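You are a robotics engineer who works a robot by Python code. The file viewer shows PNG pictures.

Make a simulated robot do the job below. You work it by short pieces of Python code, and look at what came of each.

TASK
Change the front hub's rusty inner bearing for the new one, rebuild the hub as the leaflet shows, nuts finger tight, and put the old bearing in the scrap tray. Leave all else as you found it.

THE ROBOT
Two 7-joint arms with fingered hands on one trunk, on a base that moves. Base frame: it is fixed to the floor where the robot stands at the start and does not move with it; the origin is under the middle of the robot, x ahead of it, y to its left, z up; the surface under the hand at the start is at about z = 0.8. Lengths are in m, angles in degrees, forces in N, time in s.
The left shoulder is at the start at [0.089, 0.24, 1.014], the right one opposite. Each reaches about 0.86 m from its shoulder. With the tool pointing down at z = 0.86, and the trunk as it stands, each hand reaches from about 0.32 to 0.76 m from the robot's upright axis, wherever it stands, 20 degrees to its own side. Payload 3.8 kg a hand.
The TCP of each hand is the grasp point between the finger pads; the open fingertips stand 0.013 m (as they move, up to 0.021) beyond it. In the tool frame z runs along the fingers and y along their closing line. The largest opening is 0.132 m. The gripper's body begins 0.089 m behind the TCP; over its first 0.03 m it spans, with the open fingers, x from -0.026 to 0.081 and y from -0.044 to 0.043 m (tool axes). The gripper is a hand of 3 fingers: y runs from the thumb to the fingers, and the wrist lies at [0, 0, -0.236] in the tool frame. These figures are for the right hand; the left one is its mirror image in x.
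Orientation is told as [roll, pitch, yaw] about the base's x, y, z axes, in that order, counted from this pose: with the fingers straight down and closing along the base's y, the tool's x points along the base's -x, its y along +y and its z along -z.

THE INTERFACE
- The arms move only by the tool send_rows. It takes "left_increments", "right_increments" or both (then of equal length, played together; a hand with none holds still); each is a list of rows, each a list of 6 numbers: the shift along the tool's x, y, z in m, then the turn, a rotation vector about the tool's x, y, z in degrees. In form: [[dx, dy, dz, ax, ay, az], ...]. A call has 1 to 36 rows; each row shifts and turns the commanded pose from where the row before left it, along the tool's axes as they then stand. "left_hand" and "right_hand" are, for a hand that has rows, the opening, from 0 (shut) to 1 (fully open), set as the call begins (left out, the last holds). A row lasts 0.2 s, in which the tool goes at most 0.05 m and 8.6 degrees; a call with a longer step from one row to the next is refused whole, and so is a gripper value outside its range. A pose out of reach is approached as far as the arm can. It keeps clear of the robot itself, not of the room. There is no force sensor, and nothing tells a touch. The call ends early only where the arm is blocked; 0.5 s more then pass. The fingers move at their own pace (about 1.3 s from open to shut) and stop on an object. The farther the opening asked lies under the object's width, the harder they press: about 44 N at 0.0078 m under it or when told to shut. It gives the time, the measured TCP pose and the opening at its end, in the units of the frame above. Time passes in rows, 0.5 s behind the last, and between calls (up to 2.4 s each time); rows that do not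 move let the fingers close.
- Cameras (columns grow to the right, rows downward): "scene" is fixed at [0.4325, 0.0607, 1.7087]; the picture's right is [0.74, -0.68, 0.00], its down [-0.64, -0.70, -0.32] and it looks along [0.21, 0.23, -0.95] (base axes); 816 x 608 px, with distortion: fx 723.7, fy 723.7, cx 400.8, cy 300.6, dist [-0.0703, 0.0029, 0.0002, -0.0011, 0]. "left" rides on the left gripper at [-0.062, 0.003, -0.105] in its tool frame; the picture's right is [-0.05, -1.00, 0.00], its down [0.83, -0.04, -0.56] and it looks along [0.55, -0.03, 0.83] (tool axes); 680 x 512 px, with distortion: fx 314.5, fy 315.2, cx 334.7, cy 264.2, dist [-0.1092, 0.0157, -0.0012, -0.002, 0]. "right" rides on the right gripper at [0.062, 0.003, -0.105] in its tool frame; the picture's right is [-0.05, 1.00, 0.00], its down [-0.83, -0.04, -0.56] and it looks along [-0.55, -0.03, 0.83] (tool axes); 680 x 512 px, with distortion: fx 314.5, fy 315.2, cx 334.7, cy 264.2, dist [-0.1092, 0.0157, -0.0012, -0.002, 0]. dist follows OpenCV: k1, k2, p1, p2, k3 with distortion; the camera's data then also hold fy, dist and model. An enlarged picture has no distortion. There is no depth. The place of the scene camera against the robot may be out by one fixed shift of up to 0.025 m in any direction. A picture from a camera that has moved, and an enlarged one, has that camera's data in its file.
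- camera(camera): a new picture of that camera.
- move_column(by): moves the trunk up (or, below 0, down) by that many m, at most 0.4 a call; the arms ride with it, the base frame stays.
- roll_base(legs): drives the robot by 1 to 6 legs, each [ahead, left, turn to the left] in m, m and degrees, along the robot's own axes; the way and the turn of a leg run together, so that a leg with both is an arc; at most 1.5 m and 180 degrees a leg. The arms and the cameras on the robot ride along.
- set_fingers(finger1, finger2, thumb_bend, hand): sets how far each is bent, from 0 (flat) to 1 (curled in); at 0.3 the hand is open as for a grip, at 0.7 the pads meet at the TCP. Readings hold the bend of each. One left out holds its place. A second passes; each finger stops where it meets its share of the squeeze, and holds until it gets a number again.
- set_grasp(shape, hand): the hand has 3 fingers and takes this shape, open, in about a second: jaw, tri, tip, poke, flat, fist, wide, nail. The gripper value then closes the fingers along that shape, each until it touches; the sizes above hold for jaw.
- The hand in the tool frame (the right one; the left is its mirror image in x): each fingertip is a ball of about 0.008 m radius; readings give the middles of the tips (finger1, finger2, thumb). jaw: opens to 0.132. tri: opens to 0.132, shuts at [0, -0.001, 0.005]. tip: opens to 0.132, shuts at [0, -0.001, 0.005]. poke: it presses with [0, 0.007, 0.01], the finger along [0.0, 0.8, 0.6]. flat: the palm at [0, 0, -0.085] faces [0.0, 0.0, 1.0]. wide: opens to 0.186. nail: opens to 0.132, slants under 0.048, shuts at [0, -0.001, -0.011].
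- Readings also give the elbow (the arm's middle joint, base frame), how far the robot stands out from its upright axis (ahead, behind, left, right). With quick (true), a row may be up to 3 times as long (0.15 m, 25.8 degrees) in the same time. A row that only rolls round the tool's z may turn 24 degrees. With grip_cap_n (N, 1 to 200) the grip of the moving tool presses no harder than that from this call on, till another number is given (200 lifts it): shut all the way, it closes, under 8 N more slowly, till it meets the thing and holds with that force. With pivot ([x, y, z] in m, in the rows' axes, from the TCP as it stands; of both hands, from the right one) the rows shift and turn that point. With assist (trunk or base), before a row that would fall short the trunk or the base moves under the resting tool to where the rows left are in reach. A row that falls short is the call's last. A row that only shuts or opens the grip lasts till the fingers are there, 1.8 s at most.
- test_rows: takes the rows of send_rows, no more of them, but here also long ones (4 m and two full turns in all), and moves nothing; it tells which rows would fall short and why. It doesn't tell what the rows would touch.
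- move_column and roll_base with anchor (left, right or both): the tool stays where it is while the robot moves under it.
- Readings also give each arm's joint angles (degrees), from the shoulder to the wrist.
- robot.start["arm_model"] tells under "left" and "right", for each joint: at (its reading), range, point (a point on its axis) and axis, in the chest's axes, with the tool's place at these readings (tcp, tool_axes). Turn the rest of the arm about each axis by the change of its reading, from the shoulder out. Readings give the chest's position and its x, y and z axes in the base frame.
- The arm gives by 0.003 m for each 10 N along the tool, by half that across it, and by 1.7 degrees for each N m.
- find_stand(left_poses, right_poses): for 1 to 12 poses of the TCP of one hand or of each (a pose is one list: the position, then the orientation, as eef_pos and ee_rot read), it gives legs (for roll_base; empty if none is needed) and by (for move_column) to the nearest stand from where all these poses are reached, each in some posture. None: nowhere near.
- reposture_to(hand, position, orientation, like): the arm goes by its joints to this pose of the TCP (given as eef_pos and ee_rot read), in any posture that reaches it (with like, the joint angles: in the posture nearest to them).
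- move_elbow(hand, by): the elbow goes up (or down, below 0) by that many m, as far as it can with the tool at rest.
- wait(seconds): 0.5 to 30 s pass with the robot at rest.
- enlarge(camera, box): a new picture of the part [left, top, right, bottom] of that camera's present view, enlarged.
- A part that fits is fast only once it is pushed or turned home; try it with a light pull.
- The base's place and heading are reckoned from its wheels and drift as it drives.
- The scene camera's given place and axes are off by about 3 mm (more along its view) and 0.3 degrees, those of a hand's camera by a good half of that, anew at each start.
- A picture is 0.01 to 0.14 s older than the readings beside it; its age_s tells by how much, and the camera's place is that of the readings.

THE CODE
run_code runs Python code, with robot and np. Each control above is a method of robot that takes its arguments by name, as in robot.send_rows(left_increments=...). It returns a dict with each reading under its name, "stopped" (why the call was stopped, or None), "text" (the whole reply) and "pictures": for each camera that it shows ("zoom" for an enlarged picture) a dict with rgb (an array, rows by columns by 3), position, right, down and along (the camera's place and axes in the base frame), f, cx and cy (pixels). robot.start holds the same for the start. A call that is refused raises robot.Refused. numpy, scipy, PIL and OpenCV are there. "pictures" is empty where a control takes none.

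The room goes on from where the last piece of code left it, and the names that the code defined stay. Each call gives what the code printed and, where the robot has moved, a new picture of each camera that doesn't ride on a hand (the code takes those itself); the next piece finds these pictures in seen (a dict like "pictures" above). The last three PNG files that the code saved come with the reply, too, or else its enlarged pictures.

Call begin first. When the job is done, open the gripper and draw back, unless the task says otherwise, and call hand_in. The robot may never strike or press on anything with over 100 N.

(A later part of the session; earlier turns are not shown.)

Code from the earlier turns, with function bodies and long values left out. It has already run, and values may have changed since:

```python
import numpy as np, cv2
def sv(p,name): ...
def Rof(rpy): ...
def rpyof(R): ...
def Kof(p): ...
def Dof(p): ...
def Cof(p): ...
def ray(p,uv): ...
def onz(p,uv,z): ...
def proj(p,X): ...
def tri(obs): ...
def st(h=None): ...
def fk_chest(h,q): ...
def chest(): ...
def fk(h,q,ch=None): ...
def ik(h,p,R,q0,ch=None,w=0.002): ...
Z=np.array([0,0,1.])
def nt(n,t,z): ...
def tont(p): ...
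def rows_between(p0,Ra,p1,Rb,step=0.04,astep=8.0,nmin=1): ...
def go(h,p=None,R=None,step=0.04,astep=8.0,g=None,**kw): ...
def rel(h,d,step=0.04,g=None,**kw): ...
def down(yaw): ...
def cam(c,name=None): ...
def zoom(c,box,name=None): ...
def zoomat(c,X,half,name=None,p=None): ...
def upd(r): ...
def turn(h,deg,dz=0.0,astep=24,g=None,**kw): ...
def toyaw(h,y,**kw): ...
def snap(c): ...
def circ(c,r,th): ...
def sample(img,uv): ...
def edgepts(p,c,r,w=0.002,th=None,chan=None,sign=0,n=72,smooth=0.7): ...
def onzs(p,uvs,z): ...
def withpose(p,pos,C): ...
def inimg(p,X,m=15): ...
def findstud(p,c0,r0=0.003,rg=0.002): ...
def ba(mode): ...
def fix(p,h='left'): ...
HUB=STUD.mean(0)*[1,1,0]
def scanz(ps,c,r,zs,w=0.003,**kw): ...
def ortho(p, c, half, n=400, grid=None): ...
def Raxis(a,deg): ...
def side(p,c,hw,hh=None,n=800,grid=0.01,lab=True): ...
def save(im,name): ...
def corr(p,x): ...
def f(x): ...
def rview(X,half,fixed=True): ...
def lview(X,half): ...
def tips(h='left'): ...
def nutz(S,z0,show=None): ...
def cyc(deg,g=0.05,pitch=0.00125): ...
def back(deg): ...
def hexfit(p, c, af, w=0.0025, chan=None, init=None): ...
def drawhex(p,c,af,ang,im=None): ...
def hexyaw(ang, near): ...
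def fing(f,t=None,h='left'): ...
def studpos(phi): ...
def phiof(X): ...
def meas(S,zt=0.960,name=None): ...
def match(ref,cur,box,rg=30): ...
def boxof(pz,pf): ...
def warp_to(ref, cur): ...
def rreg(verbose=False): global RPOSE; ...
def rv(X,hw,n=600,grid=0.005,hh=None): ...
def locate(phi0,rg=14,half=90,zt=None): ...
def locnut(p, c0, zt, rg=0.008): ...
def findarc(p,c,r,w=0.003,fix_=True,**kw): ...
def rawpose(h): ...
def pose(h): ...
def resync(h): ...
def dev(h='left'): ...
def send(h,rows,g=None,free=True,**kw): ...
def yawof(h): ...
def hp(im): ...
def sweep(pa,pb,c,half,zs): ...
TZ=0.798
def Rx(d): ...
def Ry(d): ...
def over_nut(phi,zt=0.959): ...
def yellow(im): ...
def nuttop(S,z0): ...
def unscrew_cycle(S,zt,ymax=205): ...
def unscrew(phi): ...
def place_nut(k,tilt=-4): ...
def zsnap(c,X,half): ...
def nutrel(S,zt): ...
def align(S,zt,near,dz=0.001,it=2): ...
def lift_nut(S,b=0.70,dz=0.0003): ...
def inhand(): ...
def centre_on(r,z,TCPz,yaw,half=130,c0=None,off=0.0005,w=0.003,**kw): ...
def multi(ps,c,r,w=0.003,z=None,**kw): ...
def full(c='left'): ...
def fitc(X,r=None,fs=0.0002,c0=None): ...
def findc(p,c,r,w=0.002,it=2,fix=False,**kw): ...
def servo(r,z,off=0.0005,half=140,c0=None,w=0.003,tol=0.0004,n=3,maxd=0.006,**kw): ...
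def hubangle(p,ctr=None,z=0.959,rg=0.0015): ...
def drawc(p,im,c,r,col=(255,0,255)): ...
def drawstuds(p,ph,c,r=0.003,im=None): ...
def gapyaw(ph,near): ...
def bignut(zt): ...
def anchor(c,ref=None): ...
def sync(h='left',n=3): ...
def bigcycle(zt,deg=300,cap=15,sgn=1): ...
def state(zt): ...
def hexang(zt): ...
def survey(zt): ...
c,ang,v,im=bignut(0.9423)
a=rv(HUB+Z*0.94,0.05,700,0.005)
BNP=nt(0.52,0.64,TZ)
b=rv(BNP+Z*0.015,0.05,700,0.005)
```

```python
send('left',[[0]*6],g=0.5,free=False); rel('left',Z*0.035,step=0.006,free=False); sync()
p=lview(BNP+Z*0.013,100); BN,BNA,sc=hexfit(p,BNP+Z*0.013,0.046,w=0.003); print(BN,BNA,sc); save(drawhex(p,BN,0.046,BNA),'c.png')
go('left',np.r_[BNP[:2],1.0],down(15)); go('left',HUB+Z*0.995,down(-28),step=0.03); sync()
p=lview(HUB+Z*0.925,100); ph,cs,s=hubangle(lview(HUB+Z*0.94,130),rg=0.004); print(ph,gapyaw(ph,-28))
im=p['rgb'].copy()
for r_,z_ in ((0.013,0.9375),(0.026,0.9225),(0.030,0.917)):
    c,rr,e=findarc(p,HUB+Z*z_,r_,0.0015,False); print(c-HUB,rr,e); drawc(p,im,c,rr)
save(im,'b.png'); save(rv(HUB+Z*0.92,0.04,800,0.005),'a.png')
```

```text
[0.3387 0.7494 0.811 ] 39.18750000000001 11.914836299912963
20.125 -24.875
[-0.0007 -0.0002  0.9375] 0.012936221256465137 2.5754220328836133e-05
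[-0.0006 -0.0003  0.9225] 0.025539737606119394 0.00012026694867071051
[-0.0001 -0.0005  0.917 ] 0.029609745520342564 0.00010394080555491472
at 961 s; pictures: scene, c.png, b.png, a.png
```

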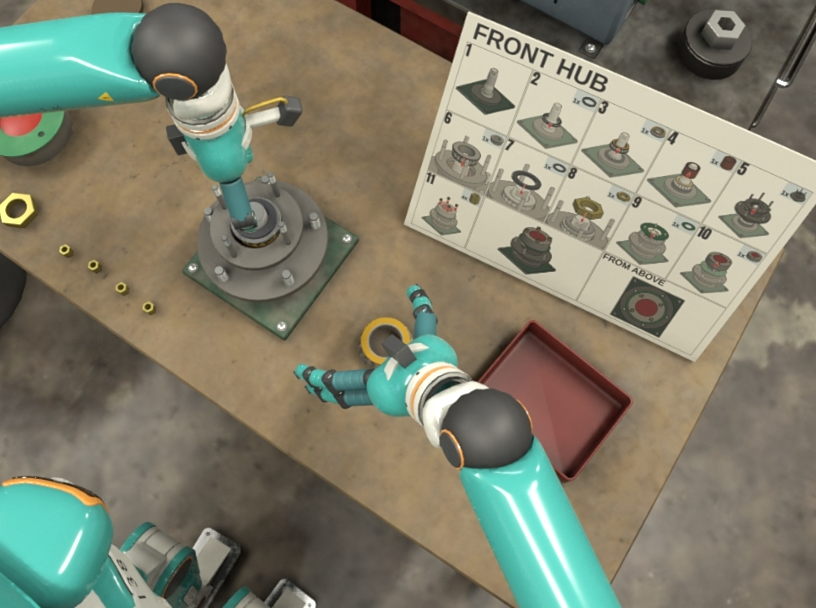

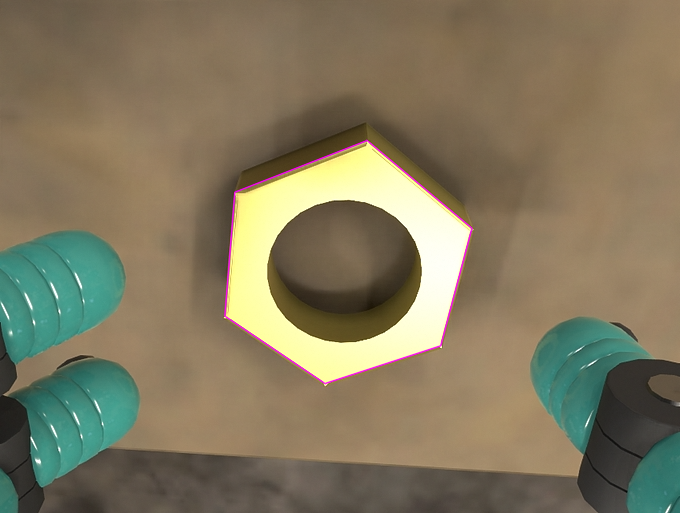

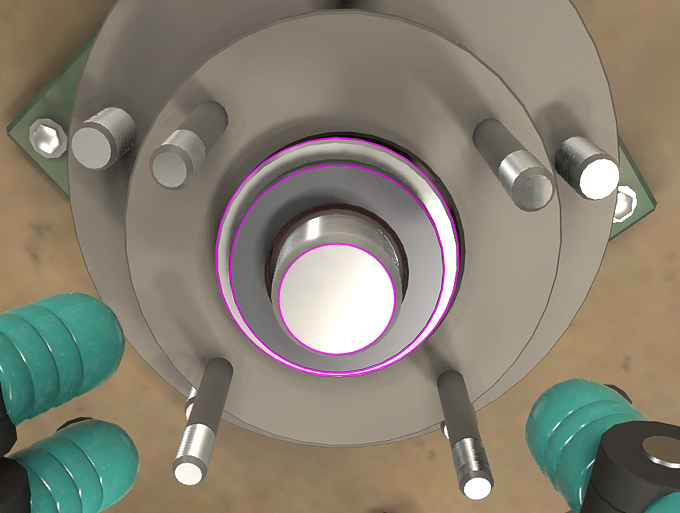

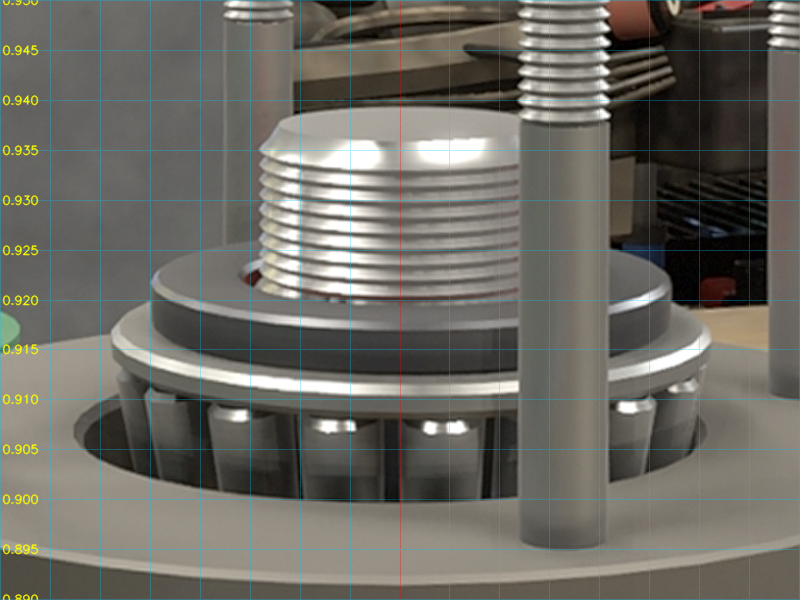

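```python
y=gapyaw(ph,-28); go('left',np.r_[HUB[:2]+[-0.0006,-0.0003],0.965],down(y),step=0.008); go('left',np.r_[HUB[:2]+[-0.0006,-0.0003],0.935],down(y),step=0.005); sync()
c,p=servo(0.013,0.9375,off=0.001,half=110,w=0.002)
rel('left',Z*(0.9278-pose('left')[0][2]),step=0.003,free=False); print(dev())
send('left',[[0]*6]*3,g=0.28,grip_cap_n=8,free=False); tips(); print(dev()); a=rv(HUB+Z*0.925,0.05,800,0.005)
rel('left',Z*0.006,step=0.0015,free=False); tips(); print(dev())
save(np.hstack([a,rv(HUB+Z*0.925,0.05,800,0.005)]),'a.png'); sv(lview(HUB+Z*0.925,120),'b.png')
```

```text
servo [ 0.0001 -0.0005  0.    ] 0.00012
servo [ 0.0001 -0.0005  0.    ] 0.0001
servo [0.0001 0.0004 0.    ] 0.0001
[-0.001   0.0015 -0.    ]
w 0.0448 [0.56, 0.56, 0.56] [[-0.0118, 0.0305, 0.0047], [0.0118, 0.0308, 0.0052], [-0.0005, -0.0311, 0.005]]
[-0.0006  0.0005 -0.0002]
w 0.0346 [0.6, 0.59, 0.6] [[-0.0116, 0.0247, 0.0044], [0.0119, 0.0257, 0.0048], [0.0006, -0.0222, 0.0026]]
[-0.0016  0.0003  0.0015]
at 969 s; pictures: scene, a.png, b.png
```

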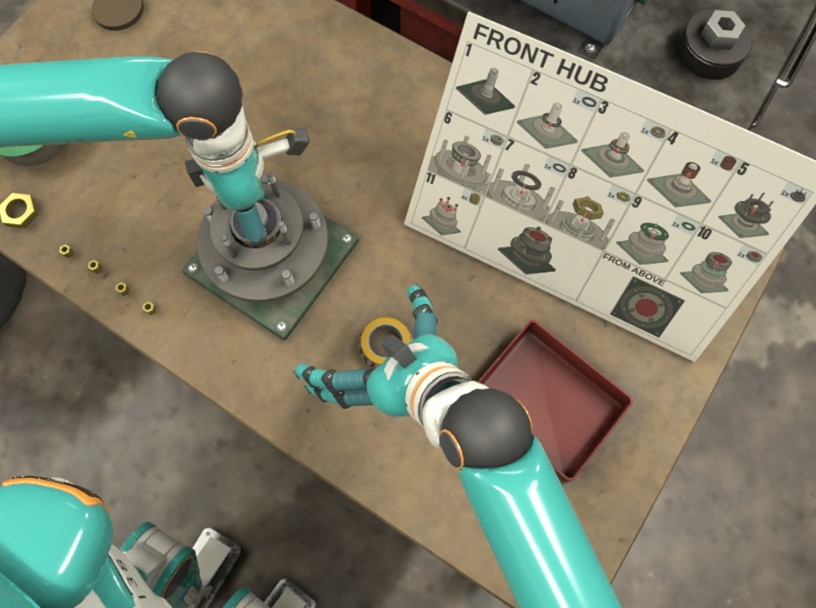

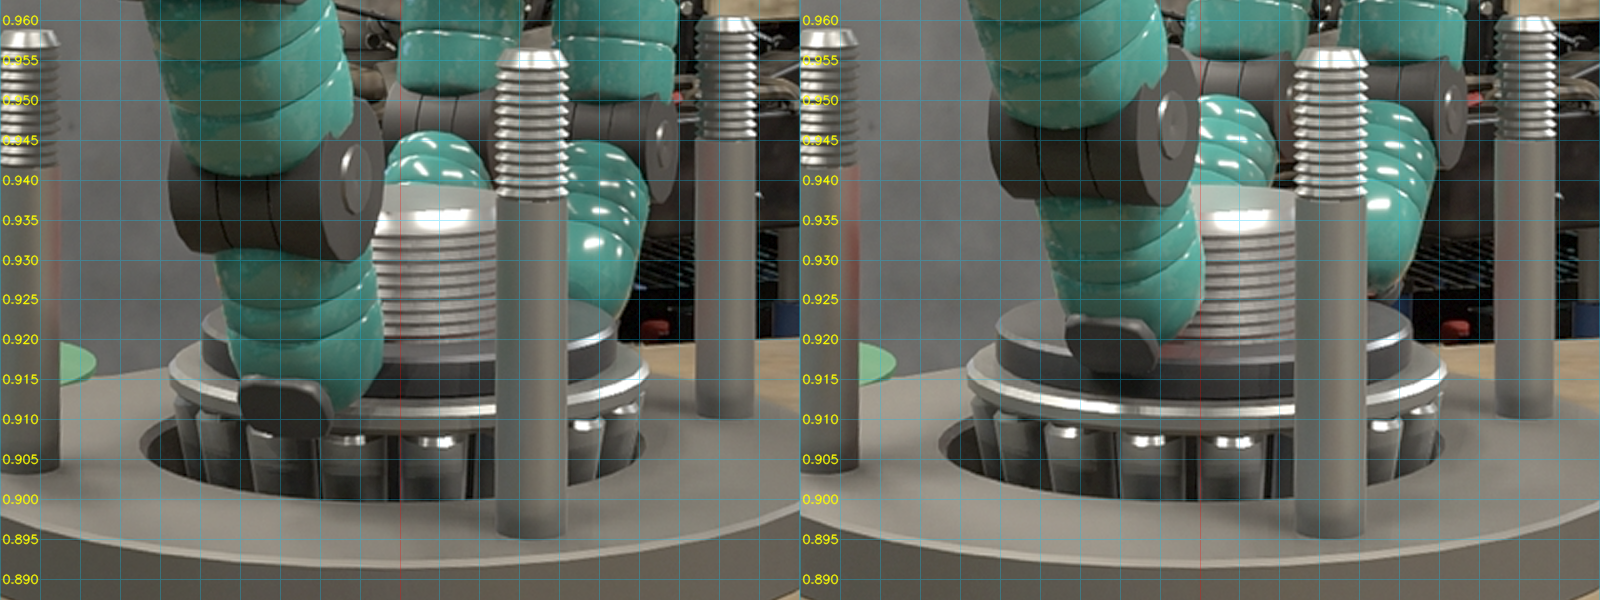

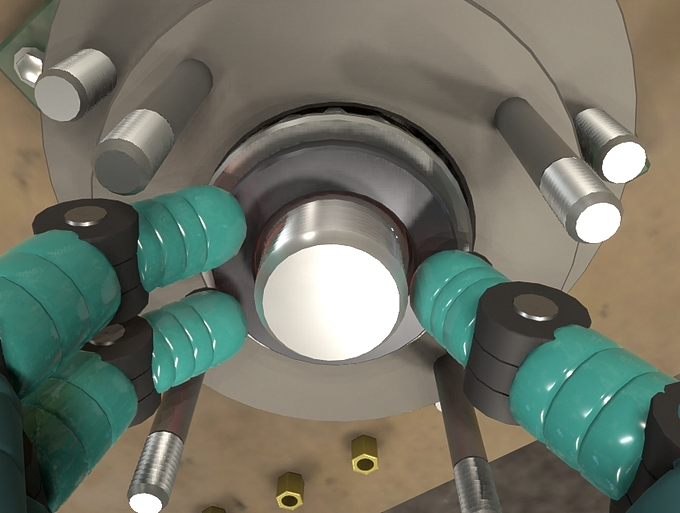

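```python
send('left',[[0]*6],g=0.5,free=False); sync(); c,p=servo(0.013,0.9375,off=0.001,half=110,w=0.002,n=1)
rel('left',Z*(0.9250-pose('left')[0][2]),step=0.003,free=False); print(dev())
send('left',[[0]*6]*3,g=0.28,grip_cap_n=14,free=False); tips(); print(dev()); ims=[rv(HUB+Z*0.925,0.04,500,0.005)]
for k in range(2):
    rel('left',Z*0.003,step=0.001,free=False); tips(); print(dev()); ims.append(rv(HUB+Z*0.925,0.04,500,0.005))
save(np.hstack(ims),'a.png'); sv(lview(HUB+Z*0.925,120),'b.png')
```

```text
servo [ 0.0007 -0.0001  0.    ] 0.00021
[ 0.0003 -0.0011  0.0005]
w 0.0483 [0.56, 0.55, 0.56] [[-0.0126, 0.0319, 0.0054], [0.0122, 0.0335, 0.0049], [0.0, -0.0326, 0.0037]]
[ 0.0002 -0.0009  0.002 ]
w 0.0448 [0.57, 0.56, 0.57] [[-0.0115, 0.0292, 0.0053], [0.0123, 0.031, 0.0047], [0.0002, -0.0296, 0.0029]]
[0.0018 0.     0.0021]
w 0.0398 [0.58, 0.57, 0.58] [[-0.0122, 0.027, 0.0043], [0.0119, 0.0298, 0.0046], [0.0003, -0.0276, 0.0043]]
[ 0.0008 -0.0007  0.0017]
at 976 s; pictures: scene, a.png, b.png
```

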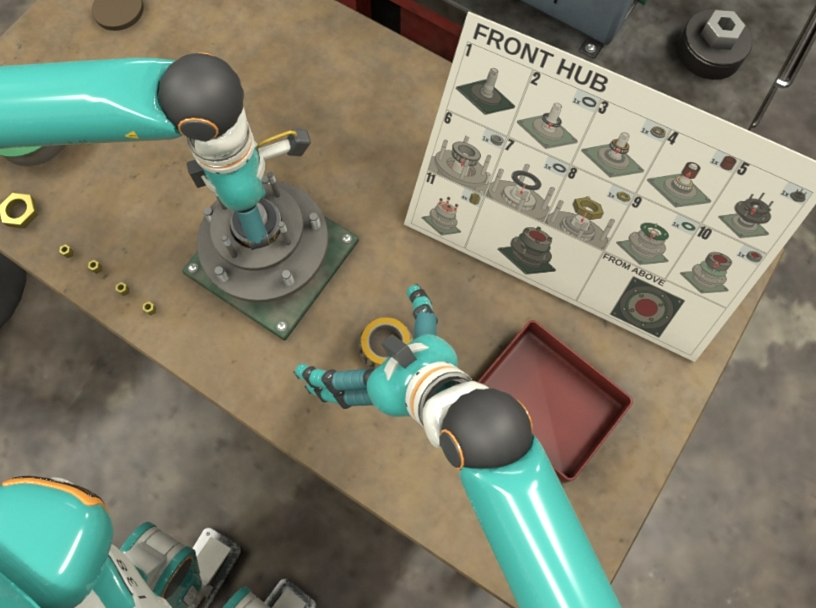

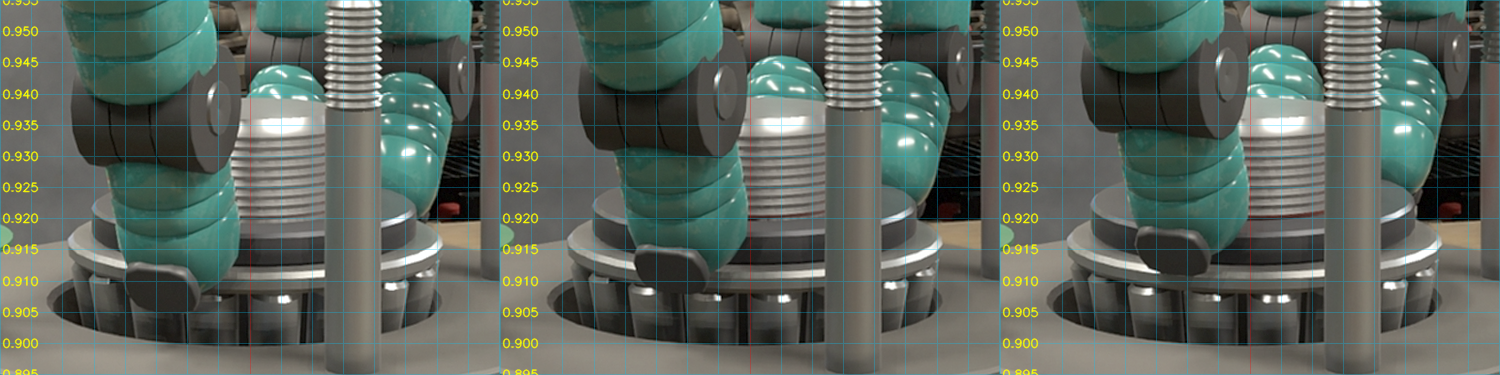

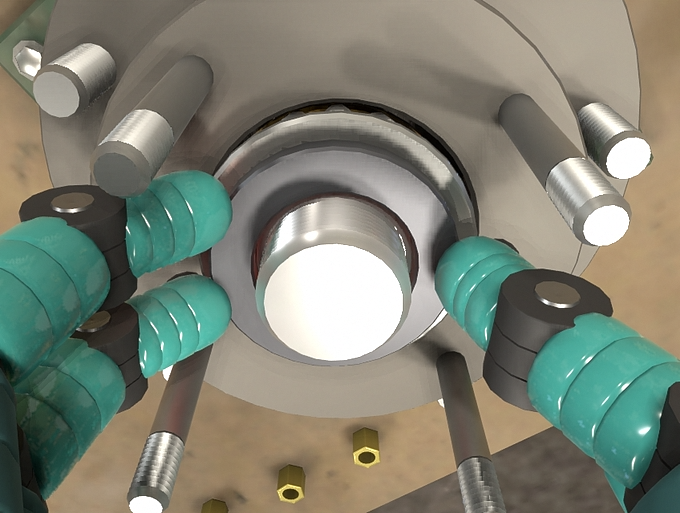

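```python
send('left',[[0]*6],g=0.5,grip_cap_n=3,free=False); sync(); c,p=servo(0.0256,0.9218,off=0.001,half=110,w=0.0015,n=2)
rel('left',Z*(0.9282-pose('left')[0][2]),step=0.003,free=False); print(dev())
fing(0.545,0.535); tips(); fing(0.565,0.555); tips(); print(dev()); ims=[rv(HUB+Z*0.925,0.04,500,0.005)]
for k in range(2):
    rel('left',Z*0.003,step=0.001,free=False); tips(); print(dev()); ims.append(rv(HUB+Z*0.925,0.04,500,0.005))
save(np.hstack(ims),'a.png'); sv(lview(HUB+Z*0.925,120),'b.png')
```

```text
servo [-0.0017  0.0002 -0.    ] 0.00011
servo [-0.0004  0.0007 -0.    ] 0.00019
[-0.0006 -0.0013 -0.0002]
w 0.0585 [0.54, 0.54, 0.53] [[-0.012, 0.0347, 0.0052], [0.0111, 0.035, 0.0052], [-0.0002, -0.038, 0.0037]]
w 0.0506 [0.56, 0.56, 0.56] [[-0.0118, 0.0302, 0.0059], [0.0113, 0.0312, 0.0057], [0.0002, -0.0332, 0.0038]]
[0.0002 0.0003 0.0018]
w 0.051 [0.56, 0.55, 0.55] [[-0.0121, 0.0316, 0.006], [0.0115, 0.0311, 0.0042], [0.0003, -0.0341, 0.0049]]
[ 0.0009 -0.0002 -0.0008]
w 0.0511 [0.56, 0.56, 0.55] [[-0.0117, 0.0305, 0.0058], [0.0122, 0.0315, 0.005], [0.0003, -0.0341, 0.0049]]
[ 0.0012 -0.0007  0.0014]
at 984 s; pictures: scene, a.png, b.png
```

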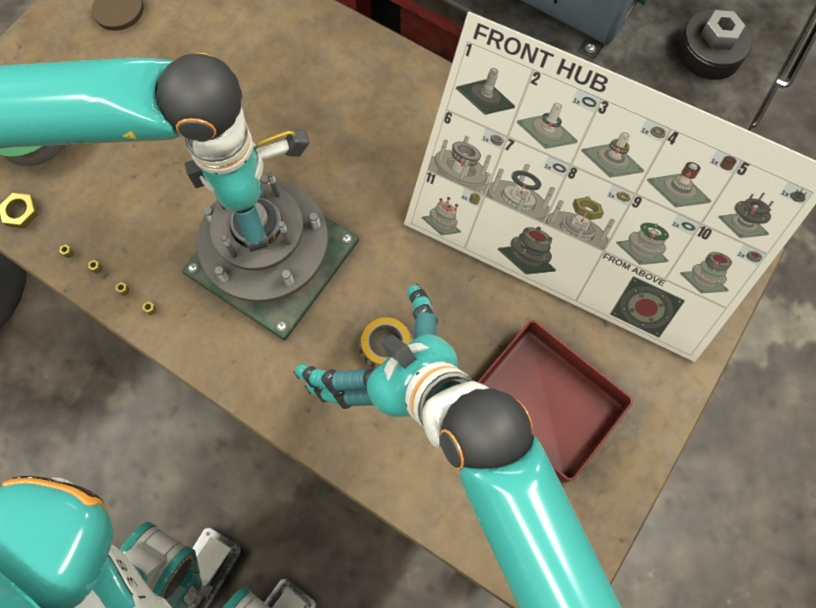

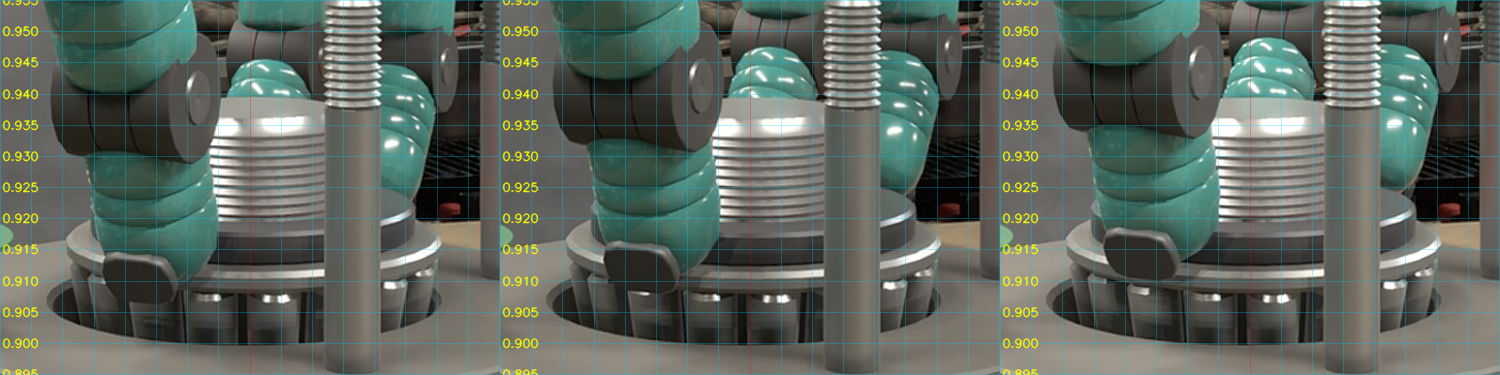

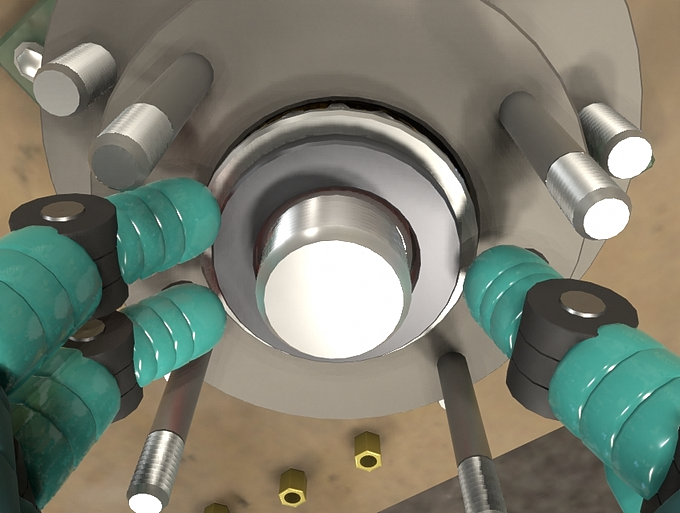

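```python
send('left',[[0]*6],g=0.5,free=False); rel('left',Z*0.055,step=0.006,free=False); sync()
upd(robot.set_grasp(shape='nail',hand='left')); toyaw('left',-92); ims=[]
for g in (0.50,0.44,0.41,0.385,0.36,0.33):
    send('left',[[0]*6]*2,g=g); print(g,end=' '); tips(); tp=pose('left')[0]; ims.append(rv(tp+Z*0.005,0.07,500,0.01,0.03))
save(np.vstack([np.hstack(ims[:2]),np.hstack(ims[2:4]),np.hstack(ims[4:])]),'a.png'); print(tp)
```

```text
0.5 w 0.0661 [0.51, 0.51, 0.45] [[-0.0122, 0.0403, 0.0007], [0.0118, 0.0401, 0.0004], [-0.0003, -0.0427, 0.0012]]
0.44 w 0.0585 [0.55, 0.55, 0.42] [[-0.0117, 0.0361, -0.0031], [0.0123, 0.0359, -0.0047], [0.0008, -0.0381, -0.0052]]
0.41 w 0.057 [0.55, 0.56, 0.42] [[-0.0118, 0.0351, -0.0046], [0.0117, 0.0346, -0.0048], [-0.0004, -0.0352, -0.006]]
0.385 w 0.0529 [0.57, 0.58, 0.42] [[-0.0117, 0.0333, -0.0067], [0.0119, 0.0326, -0.0065], [0.0003, -0.0335, -0.0083]]
0.36 w 0.0501 [0.58, 0.59, 0.42] [[-0.0123, 0.0323, -0.0092], [0.0125, 0.0317, -0.0092], [0.0001, -0.032, -0.0103]]
0.33 w 0.0424 [0.6, 0.6, 0.43] [[-0.0122, 0.0297, -0.0102], [0.0117, 0.03, -0.0098], [-0.0003, -0.0304, -0.0106]]
[0.5561 0.456  0.989 ]
at 997 s; pictures: scene, a.png
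```

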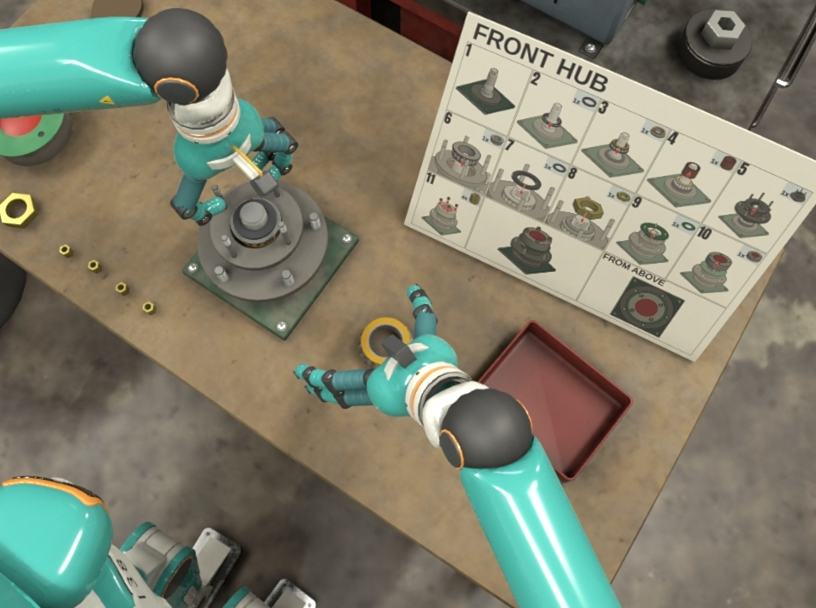

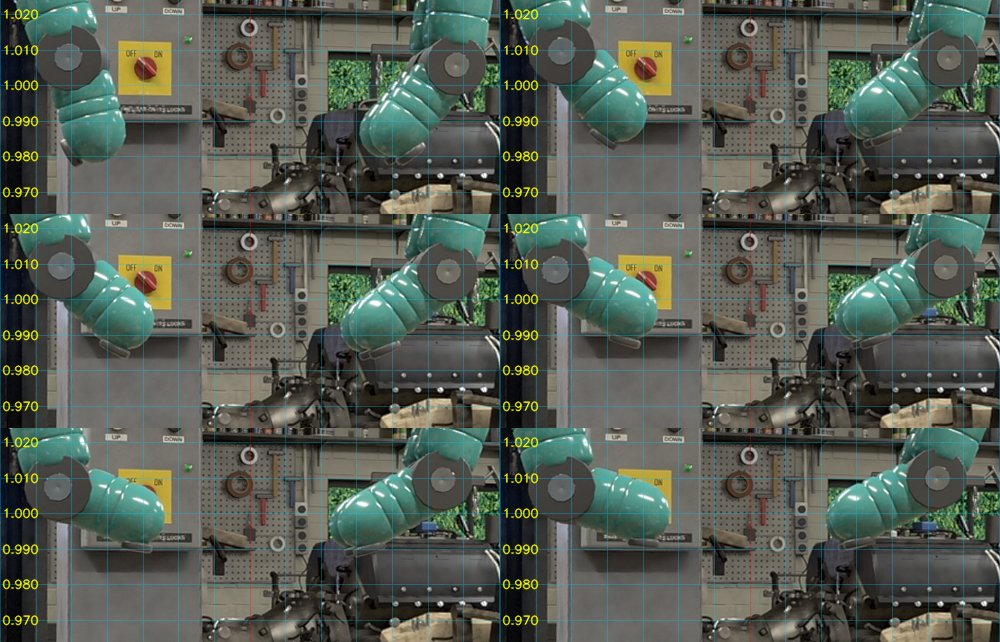

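```python
send('left',[[0]*6]*2,g=0.40); toyaw('left',y); p=lview(HUB+Z*0.94,130); ph,cs,s=hubangle(p,rg=0.004); y=gapyaw(ph,-28); print(ph,y)
go('left',np.r_[HUB[:2],0.965],down(y),step=0.008); go('left',np.r_[HUB[:2],0.935],down(y),step=0.005); sync()
c,p=servo(0.013,0.9375,off=0.0,half=110,w=0.002)
cw,rr,e=findarc(p,np.r_[c[:2],0.9218],0.0256,0.0015); print('washer',cw-c,e)
rel('left',Z*(0.924-pose('left')[0][2]),step=0.003,free=False); print(dev()); ims=[rv(HUB+Z*0.925,0.045,700,0.005)]
send('left',[[0,0,0.0008,0,0,0]]*5,g=0.365,grip_cap_n=5,free=False); tips(); print(dev(),pose('left')[0]); ims.append(rv(HUB+Z*0.925,0.045,700,0.005))
save(np.hstack(ims),'a.png'); sv(lview(HUB+Z*0.925,130),'b.png')
```

```text
20.4375 -24.5625
servo [ 0.002  -0.0016  0.    ] 0.00017
servo [-0.0001  0.0002  0.    ] 0.00016
washer [-0.001  -0.0001 -0.0157] 0.00018185937298157567
[ 0.0019 -0.0004  0.0003]
w 0.0484 [0.59, 0.59, 0.42] [[-0.012, 0.0323, -0.0103], [0.0122, 0.0319, -0.0108], [-0.0005, -0.033, -0.011]]
[-0.0005  0.0002  0.0007] [0.5564 0.4562 0.92  ]
at 1006 s; pictures: scene, a.png, b.png
```

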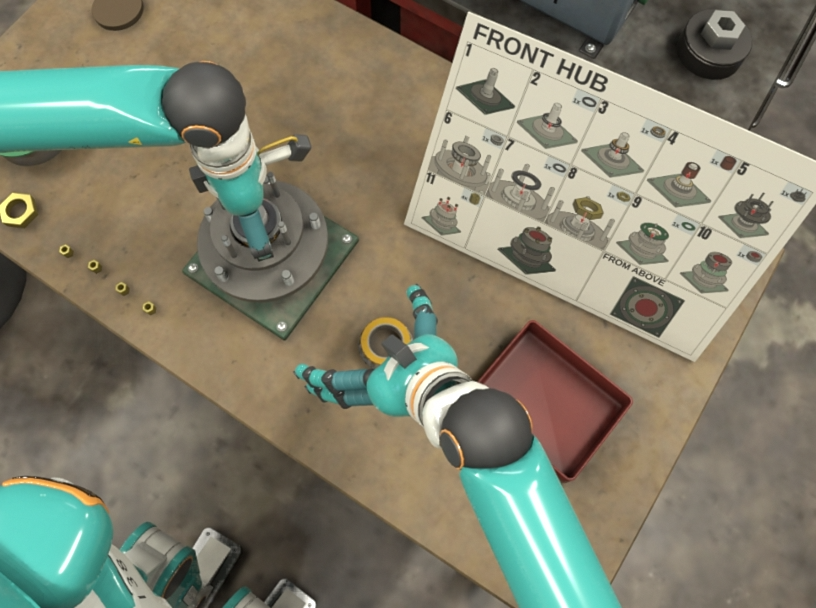

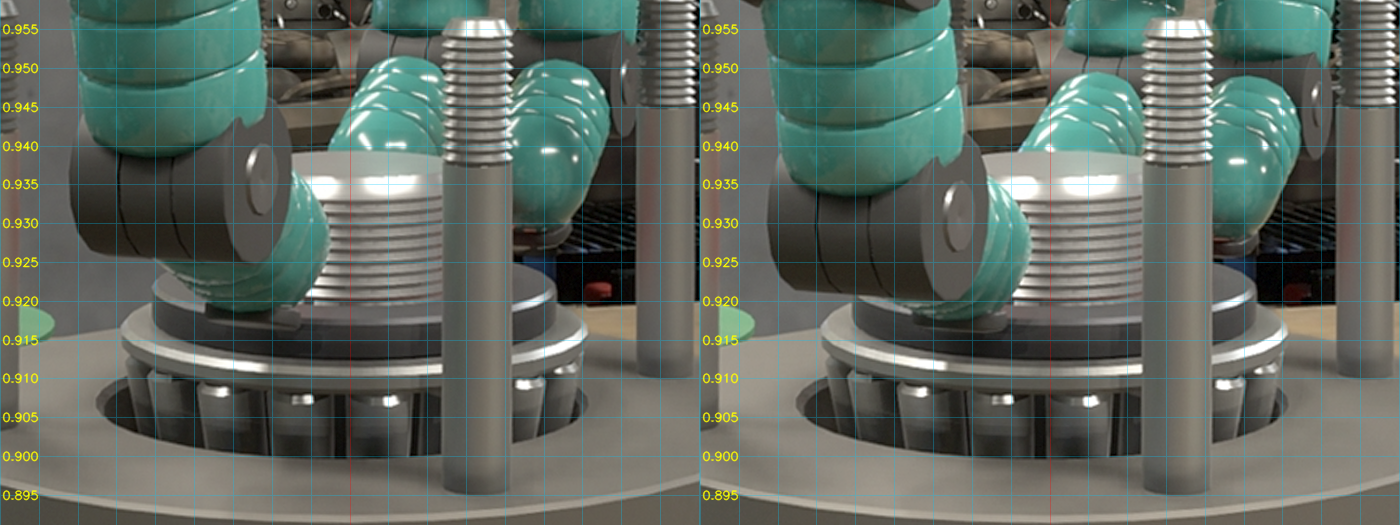

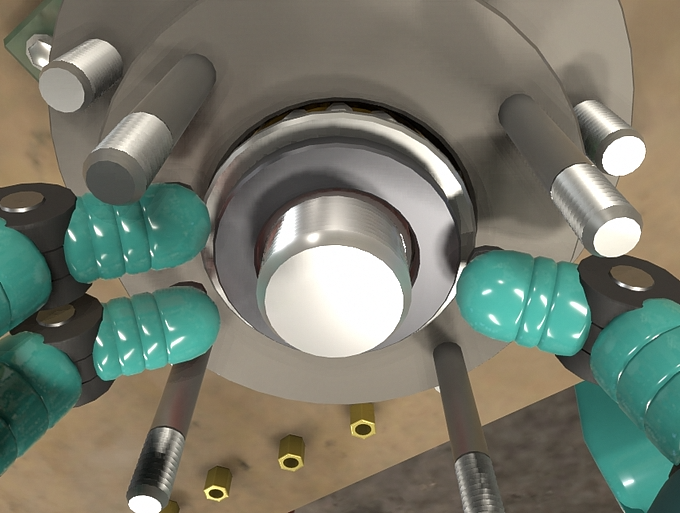

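```python
rel('left',-Z*0.0048,step=0.0012,free=False); print(dev()); tips(); ims=[rv(HUB+Z*0.925,0.04,500,0.005)]
send('left',[[0]*6]*3,g=0.2,grip_cap_n=5,free=False); tips(); print(dev()); ims.append(rv(HUB+Z*0.925,0.04,500,0.005))
rel('left',Z*0.006,step=0.0015,free=False); tips(); print(dev()); ims.append(rv(HUB+Z*0.925,0.04,500,0.005))
save(np.hstack(ims),'a.png'); sv(lview(HUB+Z*0.925,130),'b.png')
```

```text
[0.0002 0.0008 0.0016]
w 0.0488 [0.59, 0.59, 0.42] [[-0.012, 0.0323, -0.0103], [0.0122, 0.0319, -0.0108], [-0.0005, -0.033, -0.011]]
w 0.0417 [0.62, 0.61, 0.43] [[-0.0116, 0.0287, -0.011], [0.0117, 0.0294, -0.0105], [0.0, -0.0313, -0.0126]]
[0.0015 0.     0.0016]
w 0.0408 [0.62, 0.61, 0.43] [[-0.0115, 0.0276, -0.0095], [0.013, 0.0286, -0.0106], [-0.0006, -0.0313, -0.0111]]
[ 0.0007 -0.0007 -0.0002]
at 1010 s; pictures: scene, a.png, b.png
```

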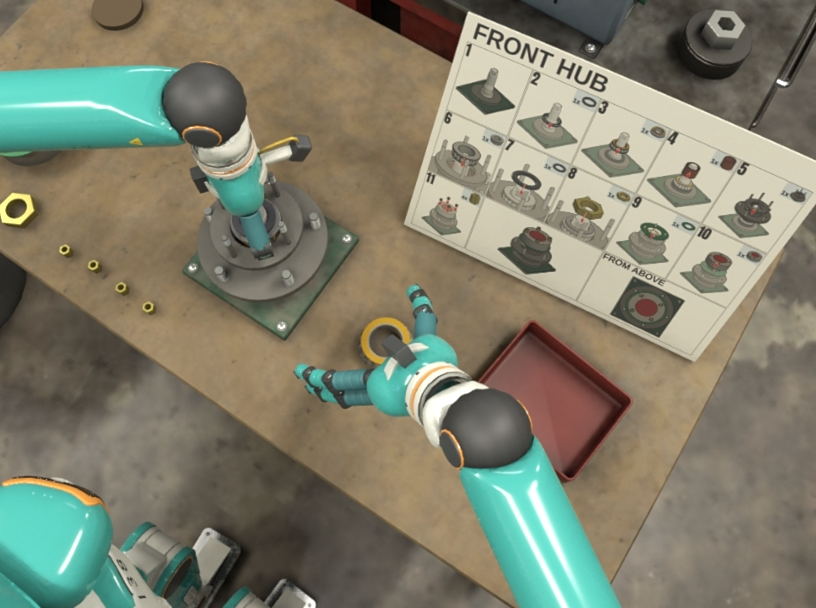

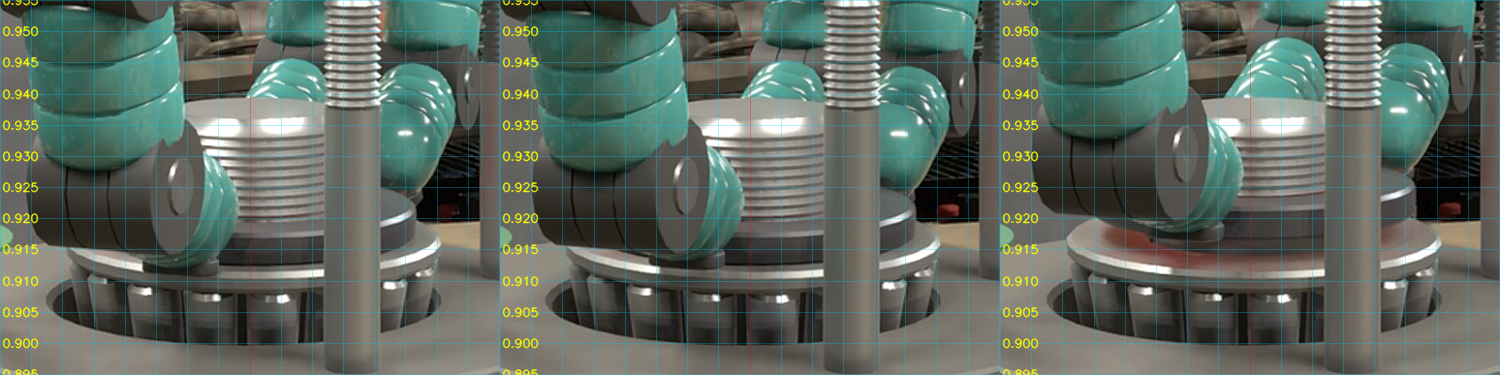

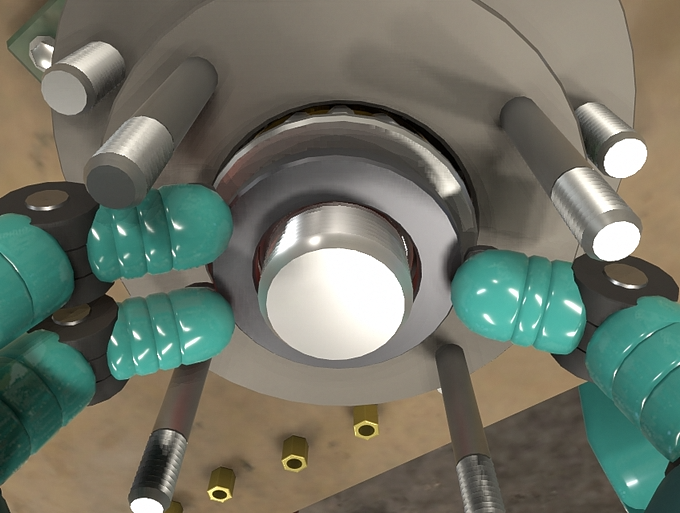

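```python
rel('left',Z*0.022,step=0.002,free=False); upd(robot.wait(seconds=2)); tips(); print(dev()); a=rv(HUB+Z*0.935,0.05,700,0.005)
rel('left',Z*0.04,step=0.006,free=False); sync(); 
def washer_inhand():
    tp,R=pose('left'); p=lview(tp,110); c,rr,e=findarc(p,tp+Z*0.005,0.0256,0.002); im=drawc(p,p['rgb'].copy(),c,rr); return R.T@(c-tp),e,im
v,e,im=washer_inhand(); print(v,e); save(im,'b.png')
WP=nt(0.502,0.285,TZ)
turn('left',195-yawof('left'),astep=12); go('left',np.r_[WP[:2],0.98],down(195),step=0.02); go('left',WP+Z*0.02,down(195),step=0.015); sync(); st('left'); tips()
v,e,im=washer_inhand(); print(v,e)
save(np.hstack([a,rv(WP+Z*0.02,0.05,700,0.005)]),'a.png')
```

```text
w 0.0408 [0.62, 0.61, 0.43] [[-0.0127, 0.0277, -0.0107], [0.013, 0.0286, -0.0106], [-0.0006, -0.0313, -0.0111]]
[-0.0008 -0.0004 -0.0003]
[ 0.0001  0.0003 -0.005 ] 0.00018809157806329996
left [0.4118 0.4048 0.8181] [0.1, -0.1, -165.0] w 0.041 q [125.4, 25.9, -141.5, 111.7, -70.6, 22.3, 172.4] t 1028.1
w 0.041 [0.62, 0.61, 0.43] [[-0.0127, 0.0277, -0.0107], [0.013, 0.0286, -0.0106], [-0.0006, -0.0313, -0.0111]]
[-0.0001  0.0004 -0.005 ] 9.315285021415168e-05
at 1028 s; pictures: scene, b.png, a.png
```

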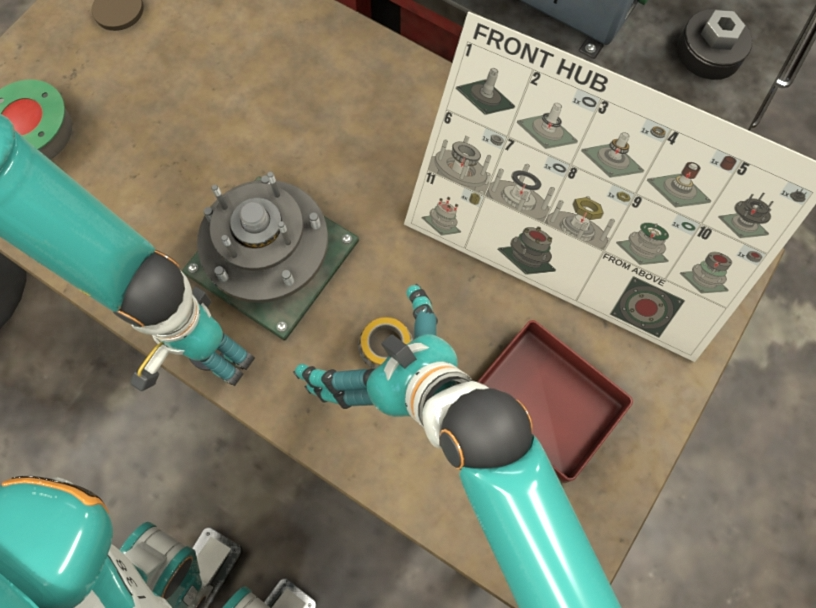

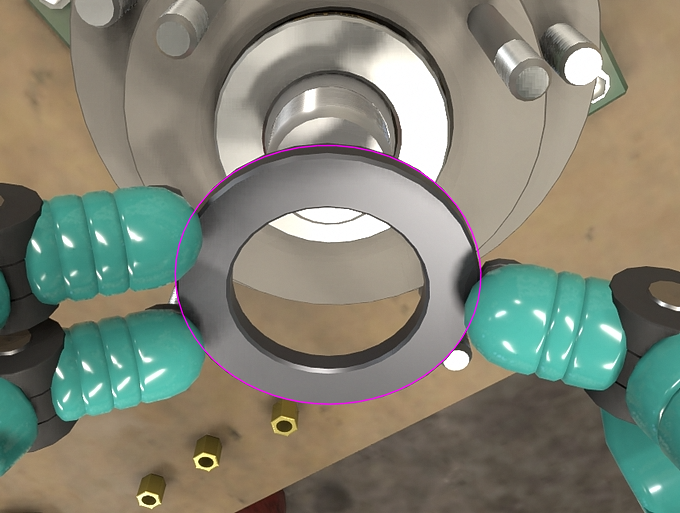

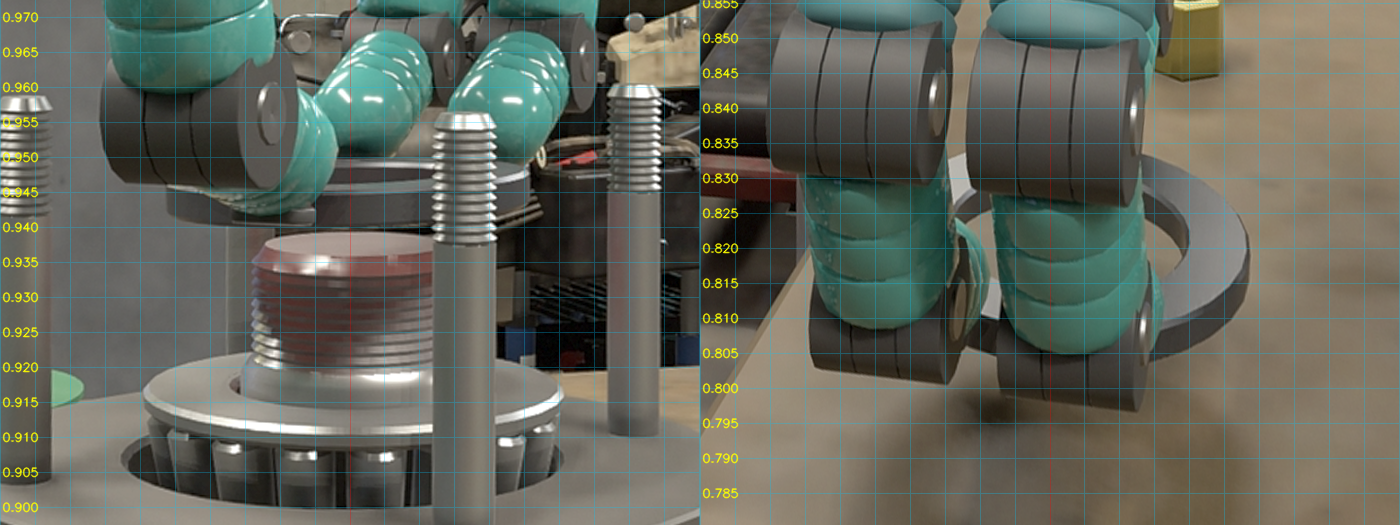

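```python
turn('left',-15,astep=8); go('left',WP+Z*0.006,down(180),step=0.004)
for z in (0.002,0.0):
    go('left',WP+Z*z,step=0.002,free=False); print(z,dev())
send('left',[[0]*6]*2,g=0.372,free=False); tips(); rel('left',Z*0.012,step=0.003,free=False); rel('left',Z*0.025,step=0.008,free=False); sync()
p=lview(WP+Z*0.005,110); WP,rr,e=findarc(p,WP+Z*0.005,0.0256,0.003); print(tont(WP),e); save(drawc(p,p['rgb'].copy(),WP,rr),'b.png')
go('left',np.r_[WP[:2],1.0],down(180),step=0.03); upd(robot.set_grasp(shape='jaw',hand='left')); toyaw('left',-24.5,g=0.6); go('left',HUB+Z*0.99,down(-24.5)); sync(); st('left')
p=lview(HUB+Z*0.92,100); im=p['rgb'].copy()
for r_,z_ in ((0.013,0.9375),(0.0175,0.9168),(0.0296,0.9168)):
    c,rr,e=findarc(p,HUB+Z*z_,r_,0.0015,False); print(c-HUB,rr,e); drawc(p,im,c,rr)
save(im,'c.png'); save(rv(HUB+Z*0.92,0.04,800,0.005),'a.png')
```

```text
0.002 [-0.0005 -0.0008 -0.0005]
0.0 [-0.0005 -0.0008  0.0014]
w 0.0486 [0.59, 0.59, 0.42] [[-0.012, 0.0329, -0.0109], [0.0135, 0.0326, -0.01], [-0.0002, -0.0342, -0.0102]]
[0.5039 0.2845 0.803 ] 0.0001717947496947224
left [0.5563 0.4551 0.9885] [0.2, 0.1, -24.2] w 0.0795 q [111.1, 45.9, -97.1, 81.8, -69.6, 76.5, -74.8] t 1043.4
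[ 0.0006 -0.0008  0.9375] 0.012911871525354847 2.633380027824029e-05
[ 0.0001 -0.001   0.9168] 0.017717328459568957 4.99861491483726e-05
[ 0.0006 -0.0011  0.9168] 0.029490346163557387 0.0001245117253249016
at 1043 s; pictures: scene, b.png, c.png, a.png
```

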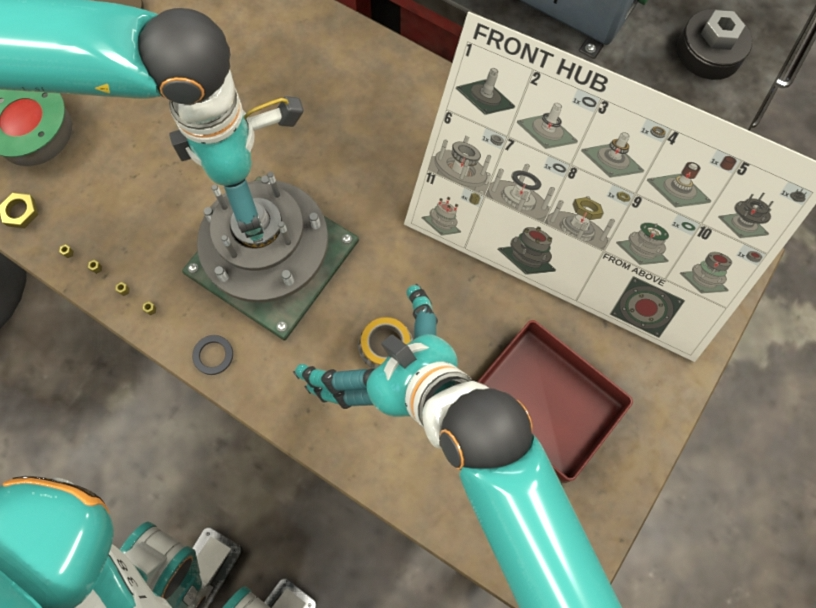

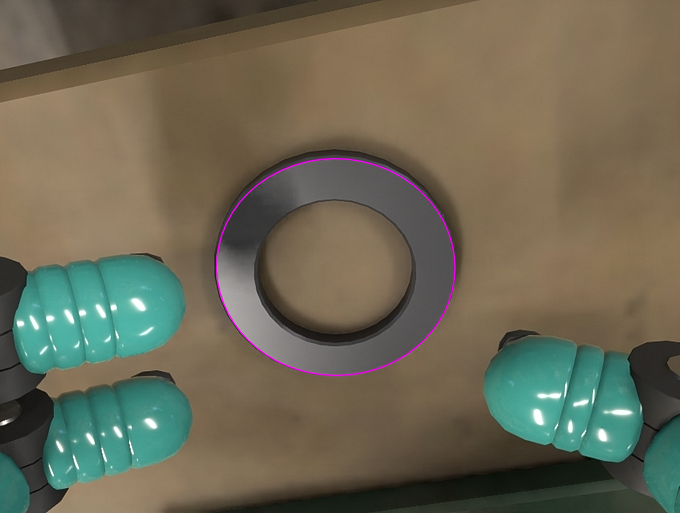

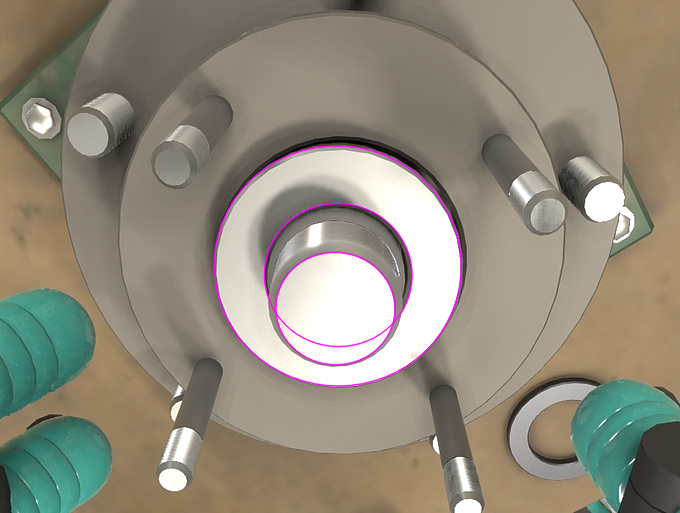

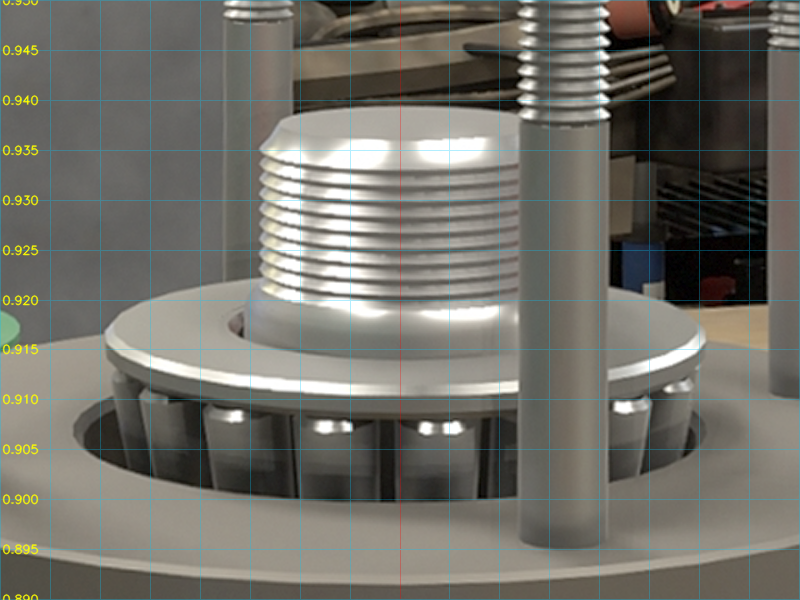

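```python
send('left',[[0]*6],g=0.56)
go('left',np.r_[HUB[:2]+[0.0005,-0.0009],0.965],down(-24.5),step=0.008); go('left',np.r_[HUB[:2]+[0.0005,-0.0009],0.932],down(-24.5),step=0.005); sync()
c,p=servo(0.013,0.9375,off=0.0008,half=110,w=0.002)
rel('left',Z*(0.922-pose('left')[0][2]),step=0.003,free=False); print(dev()); rel('left',-Z*0.002,free=False); print(dev())
send('left',[[0]*6]*3,g=0.3,grip_cap_n=10,free=False); tips(); print(dev()); ims=[rv(HUB+Z*0.92,0.045,500,0.005)]
for k in range(2):
    rel('left',Z*0.005,step=0.001,free=False); tips(); print(dev()); ims.append(rv(HUB+Z*0.92,0.045,500,0.005))
save(np.hstack(ims),'a.png'); sv(lview(HUB+Z*0.925,130),'b.png')
```

```text
servo [-0.0005 -0.0005  0.    ] 5e-05
servo [0.     0.0001 0.    ] 6e-05
[0.     0.0009 0.0001]
[0.0001 0.0009 0.0018]
w 0.0527 [0.54, 0.54, 0.54] [[-0.0126, 0.0339, 0.005], [0.0108, 0.035, 0.0054], [0.0004, -0.0352, 0.0038]]
[0.0018 0.0007 0.0006]
w 0.0522 [0.55, 0.54, 0.54] [[-0.0126, 0.0339, 0.005], [0.0125, 0.034, 0.0059], [0.0004, -0.0352, 0.0038]]
[ 0.0015  0.0006 -0.0039]
w 0.0524 [0.55, 0.54, 0.54] [[-0.0127, 0.0331, 0.0046], [0.0125, 0.034, 0.0059], [0.0004, -0.0352, 0.0038]]
[ 0.0012  0.001  -0.0019]
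at 1055 s; pictures: scene, a.png, b.png
```

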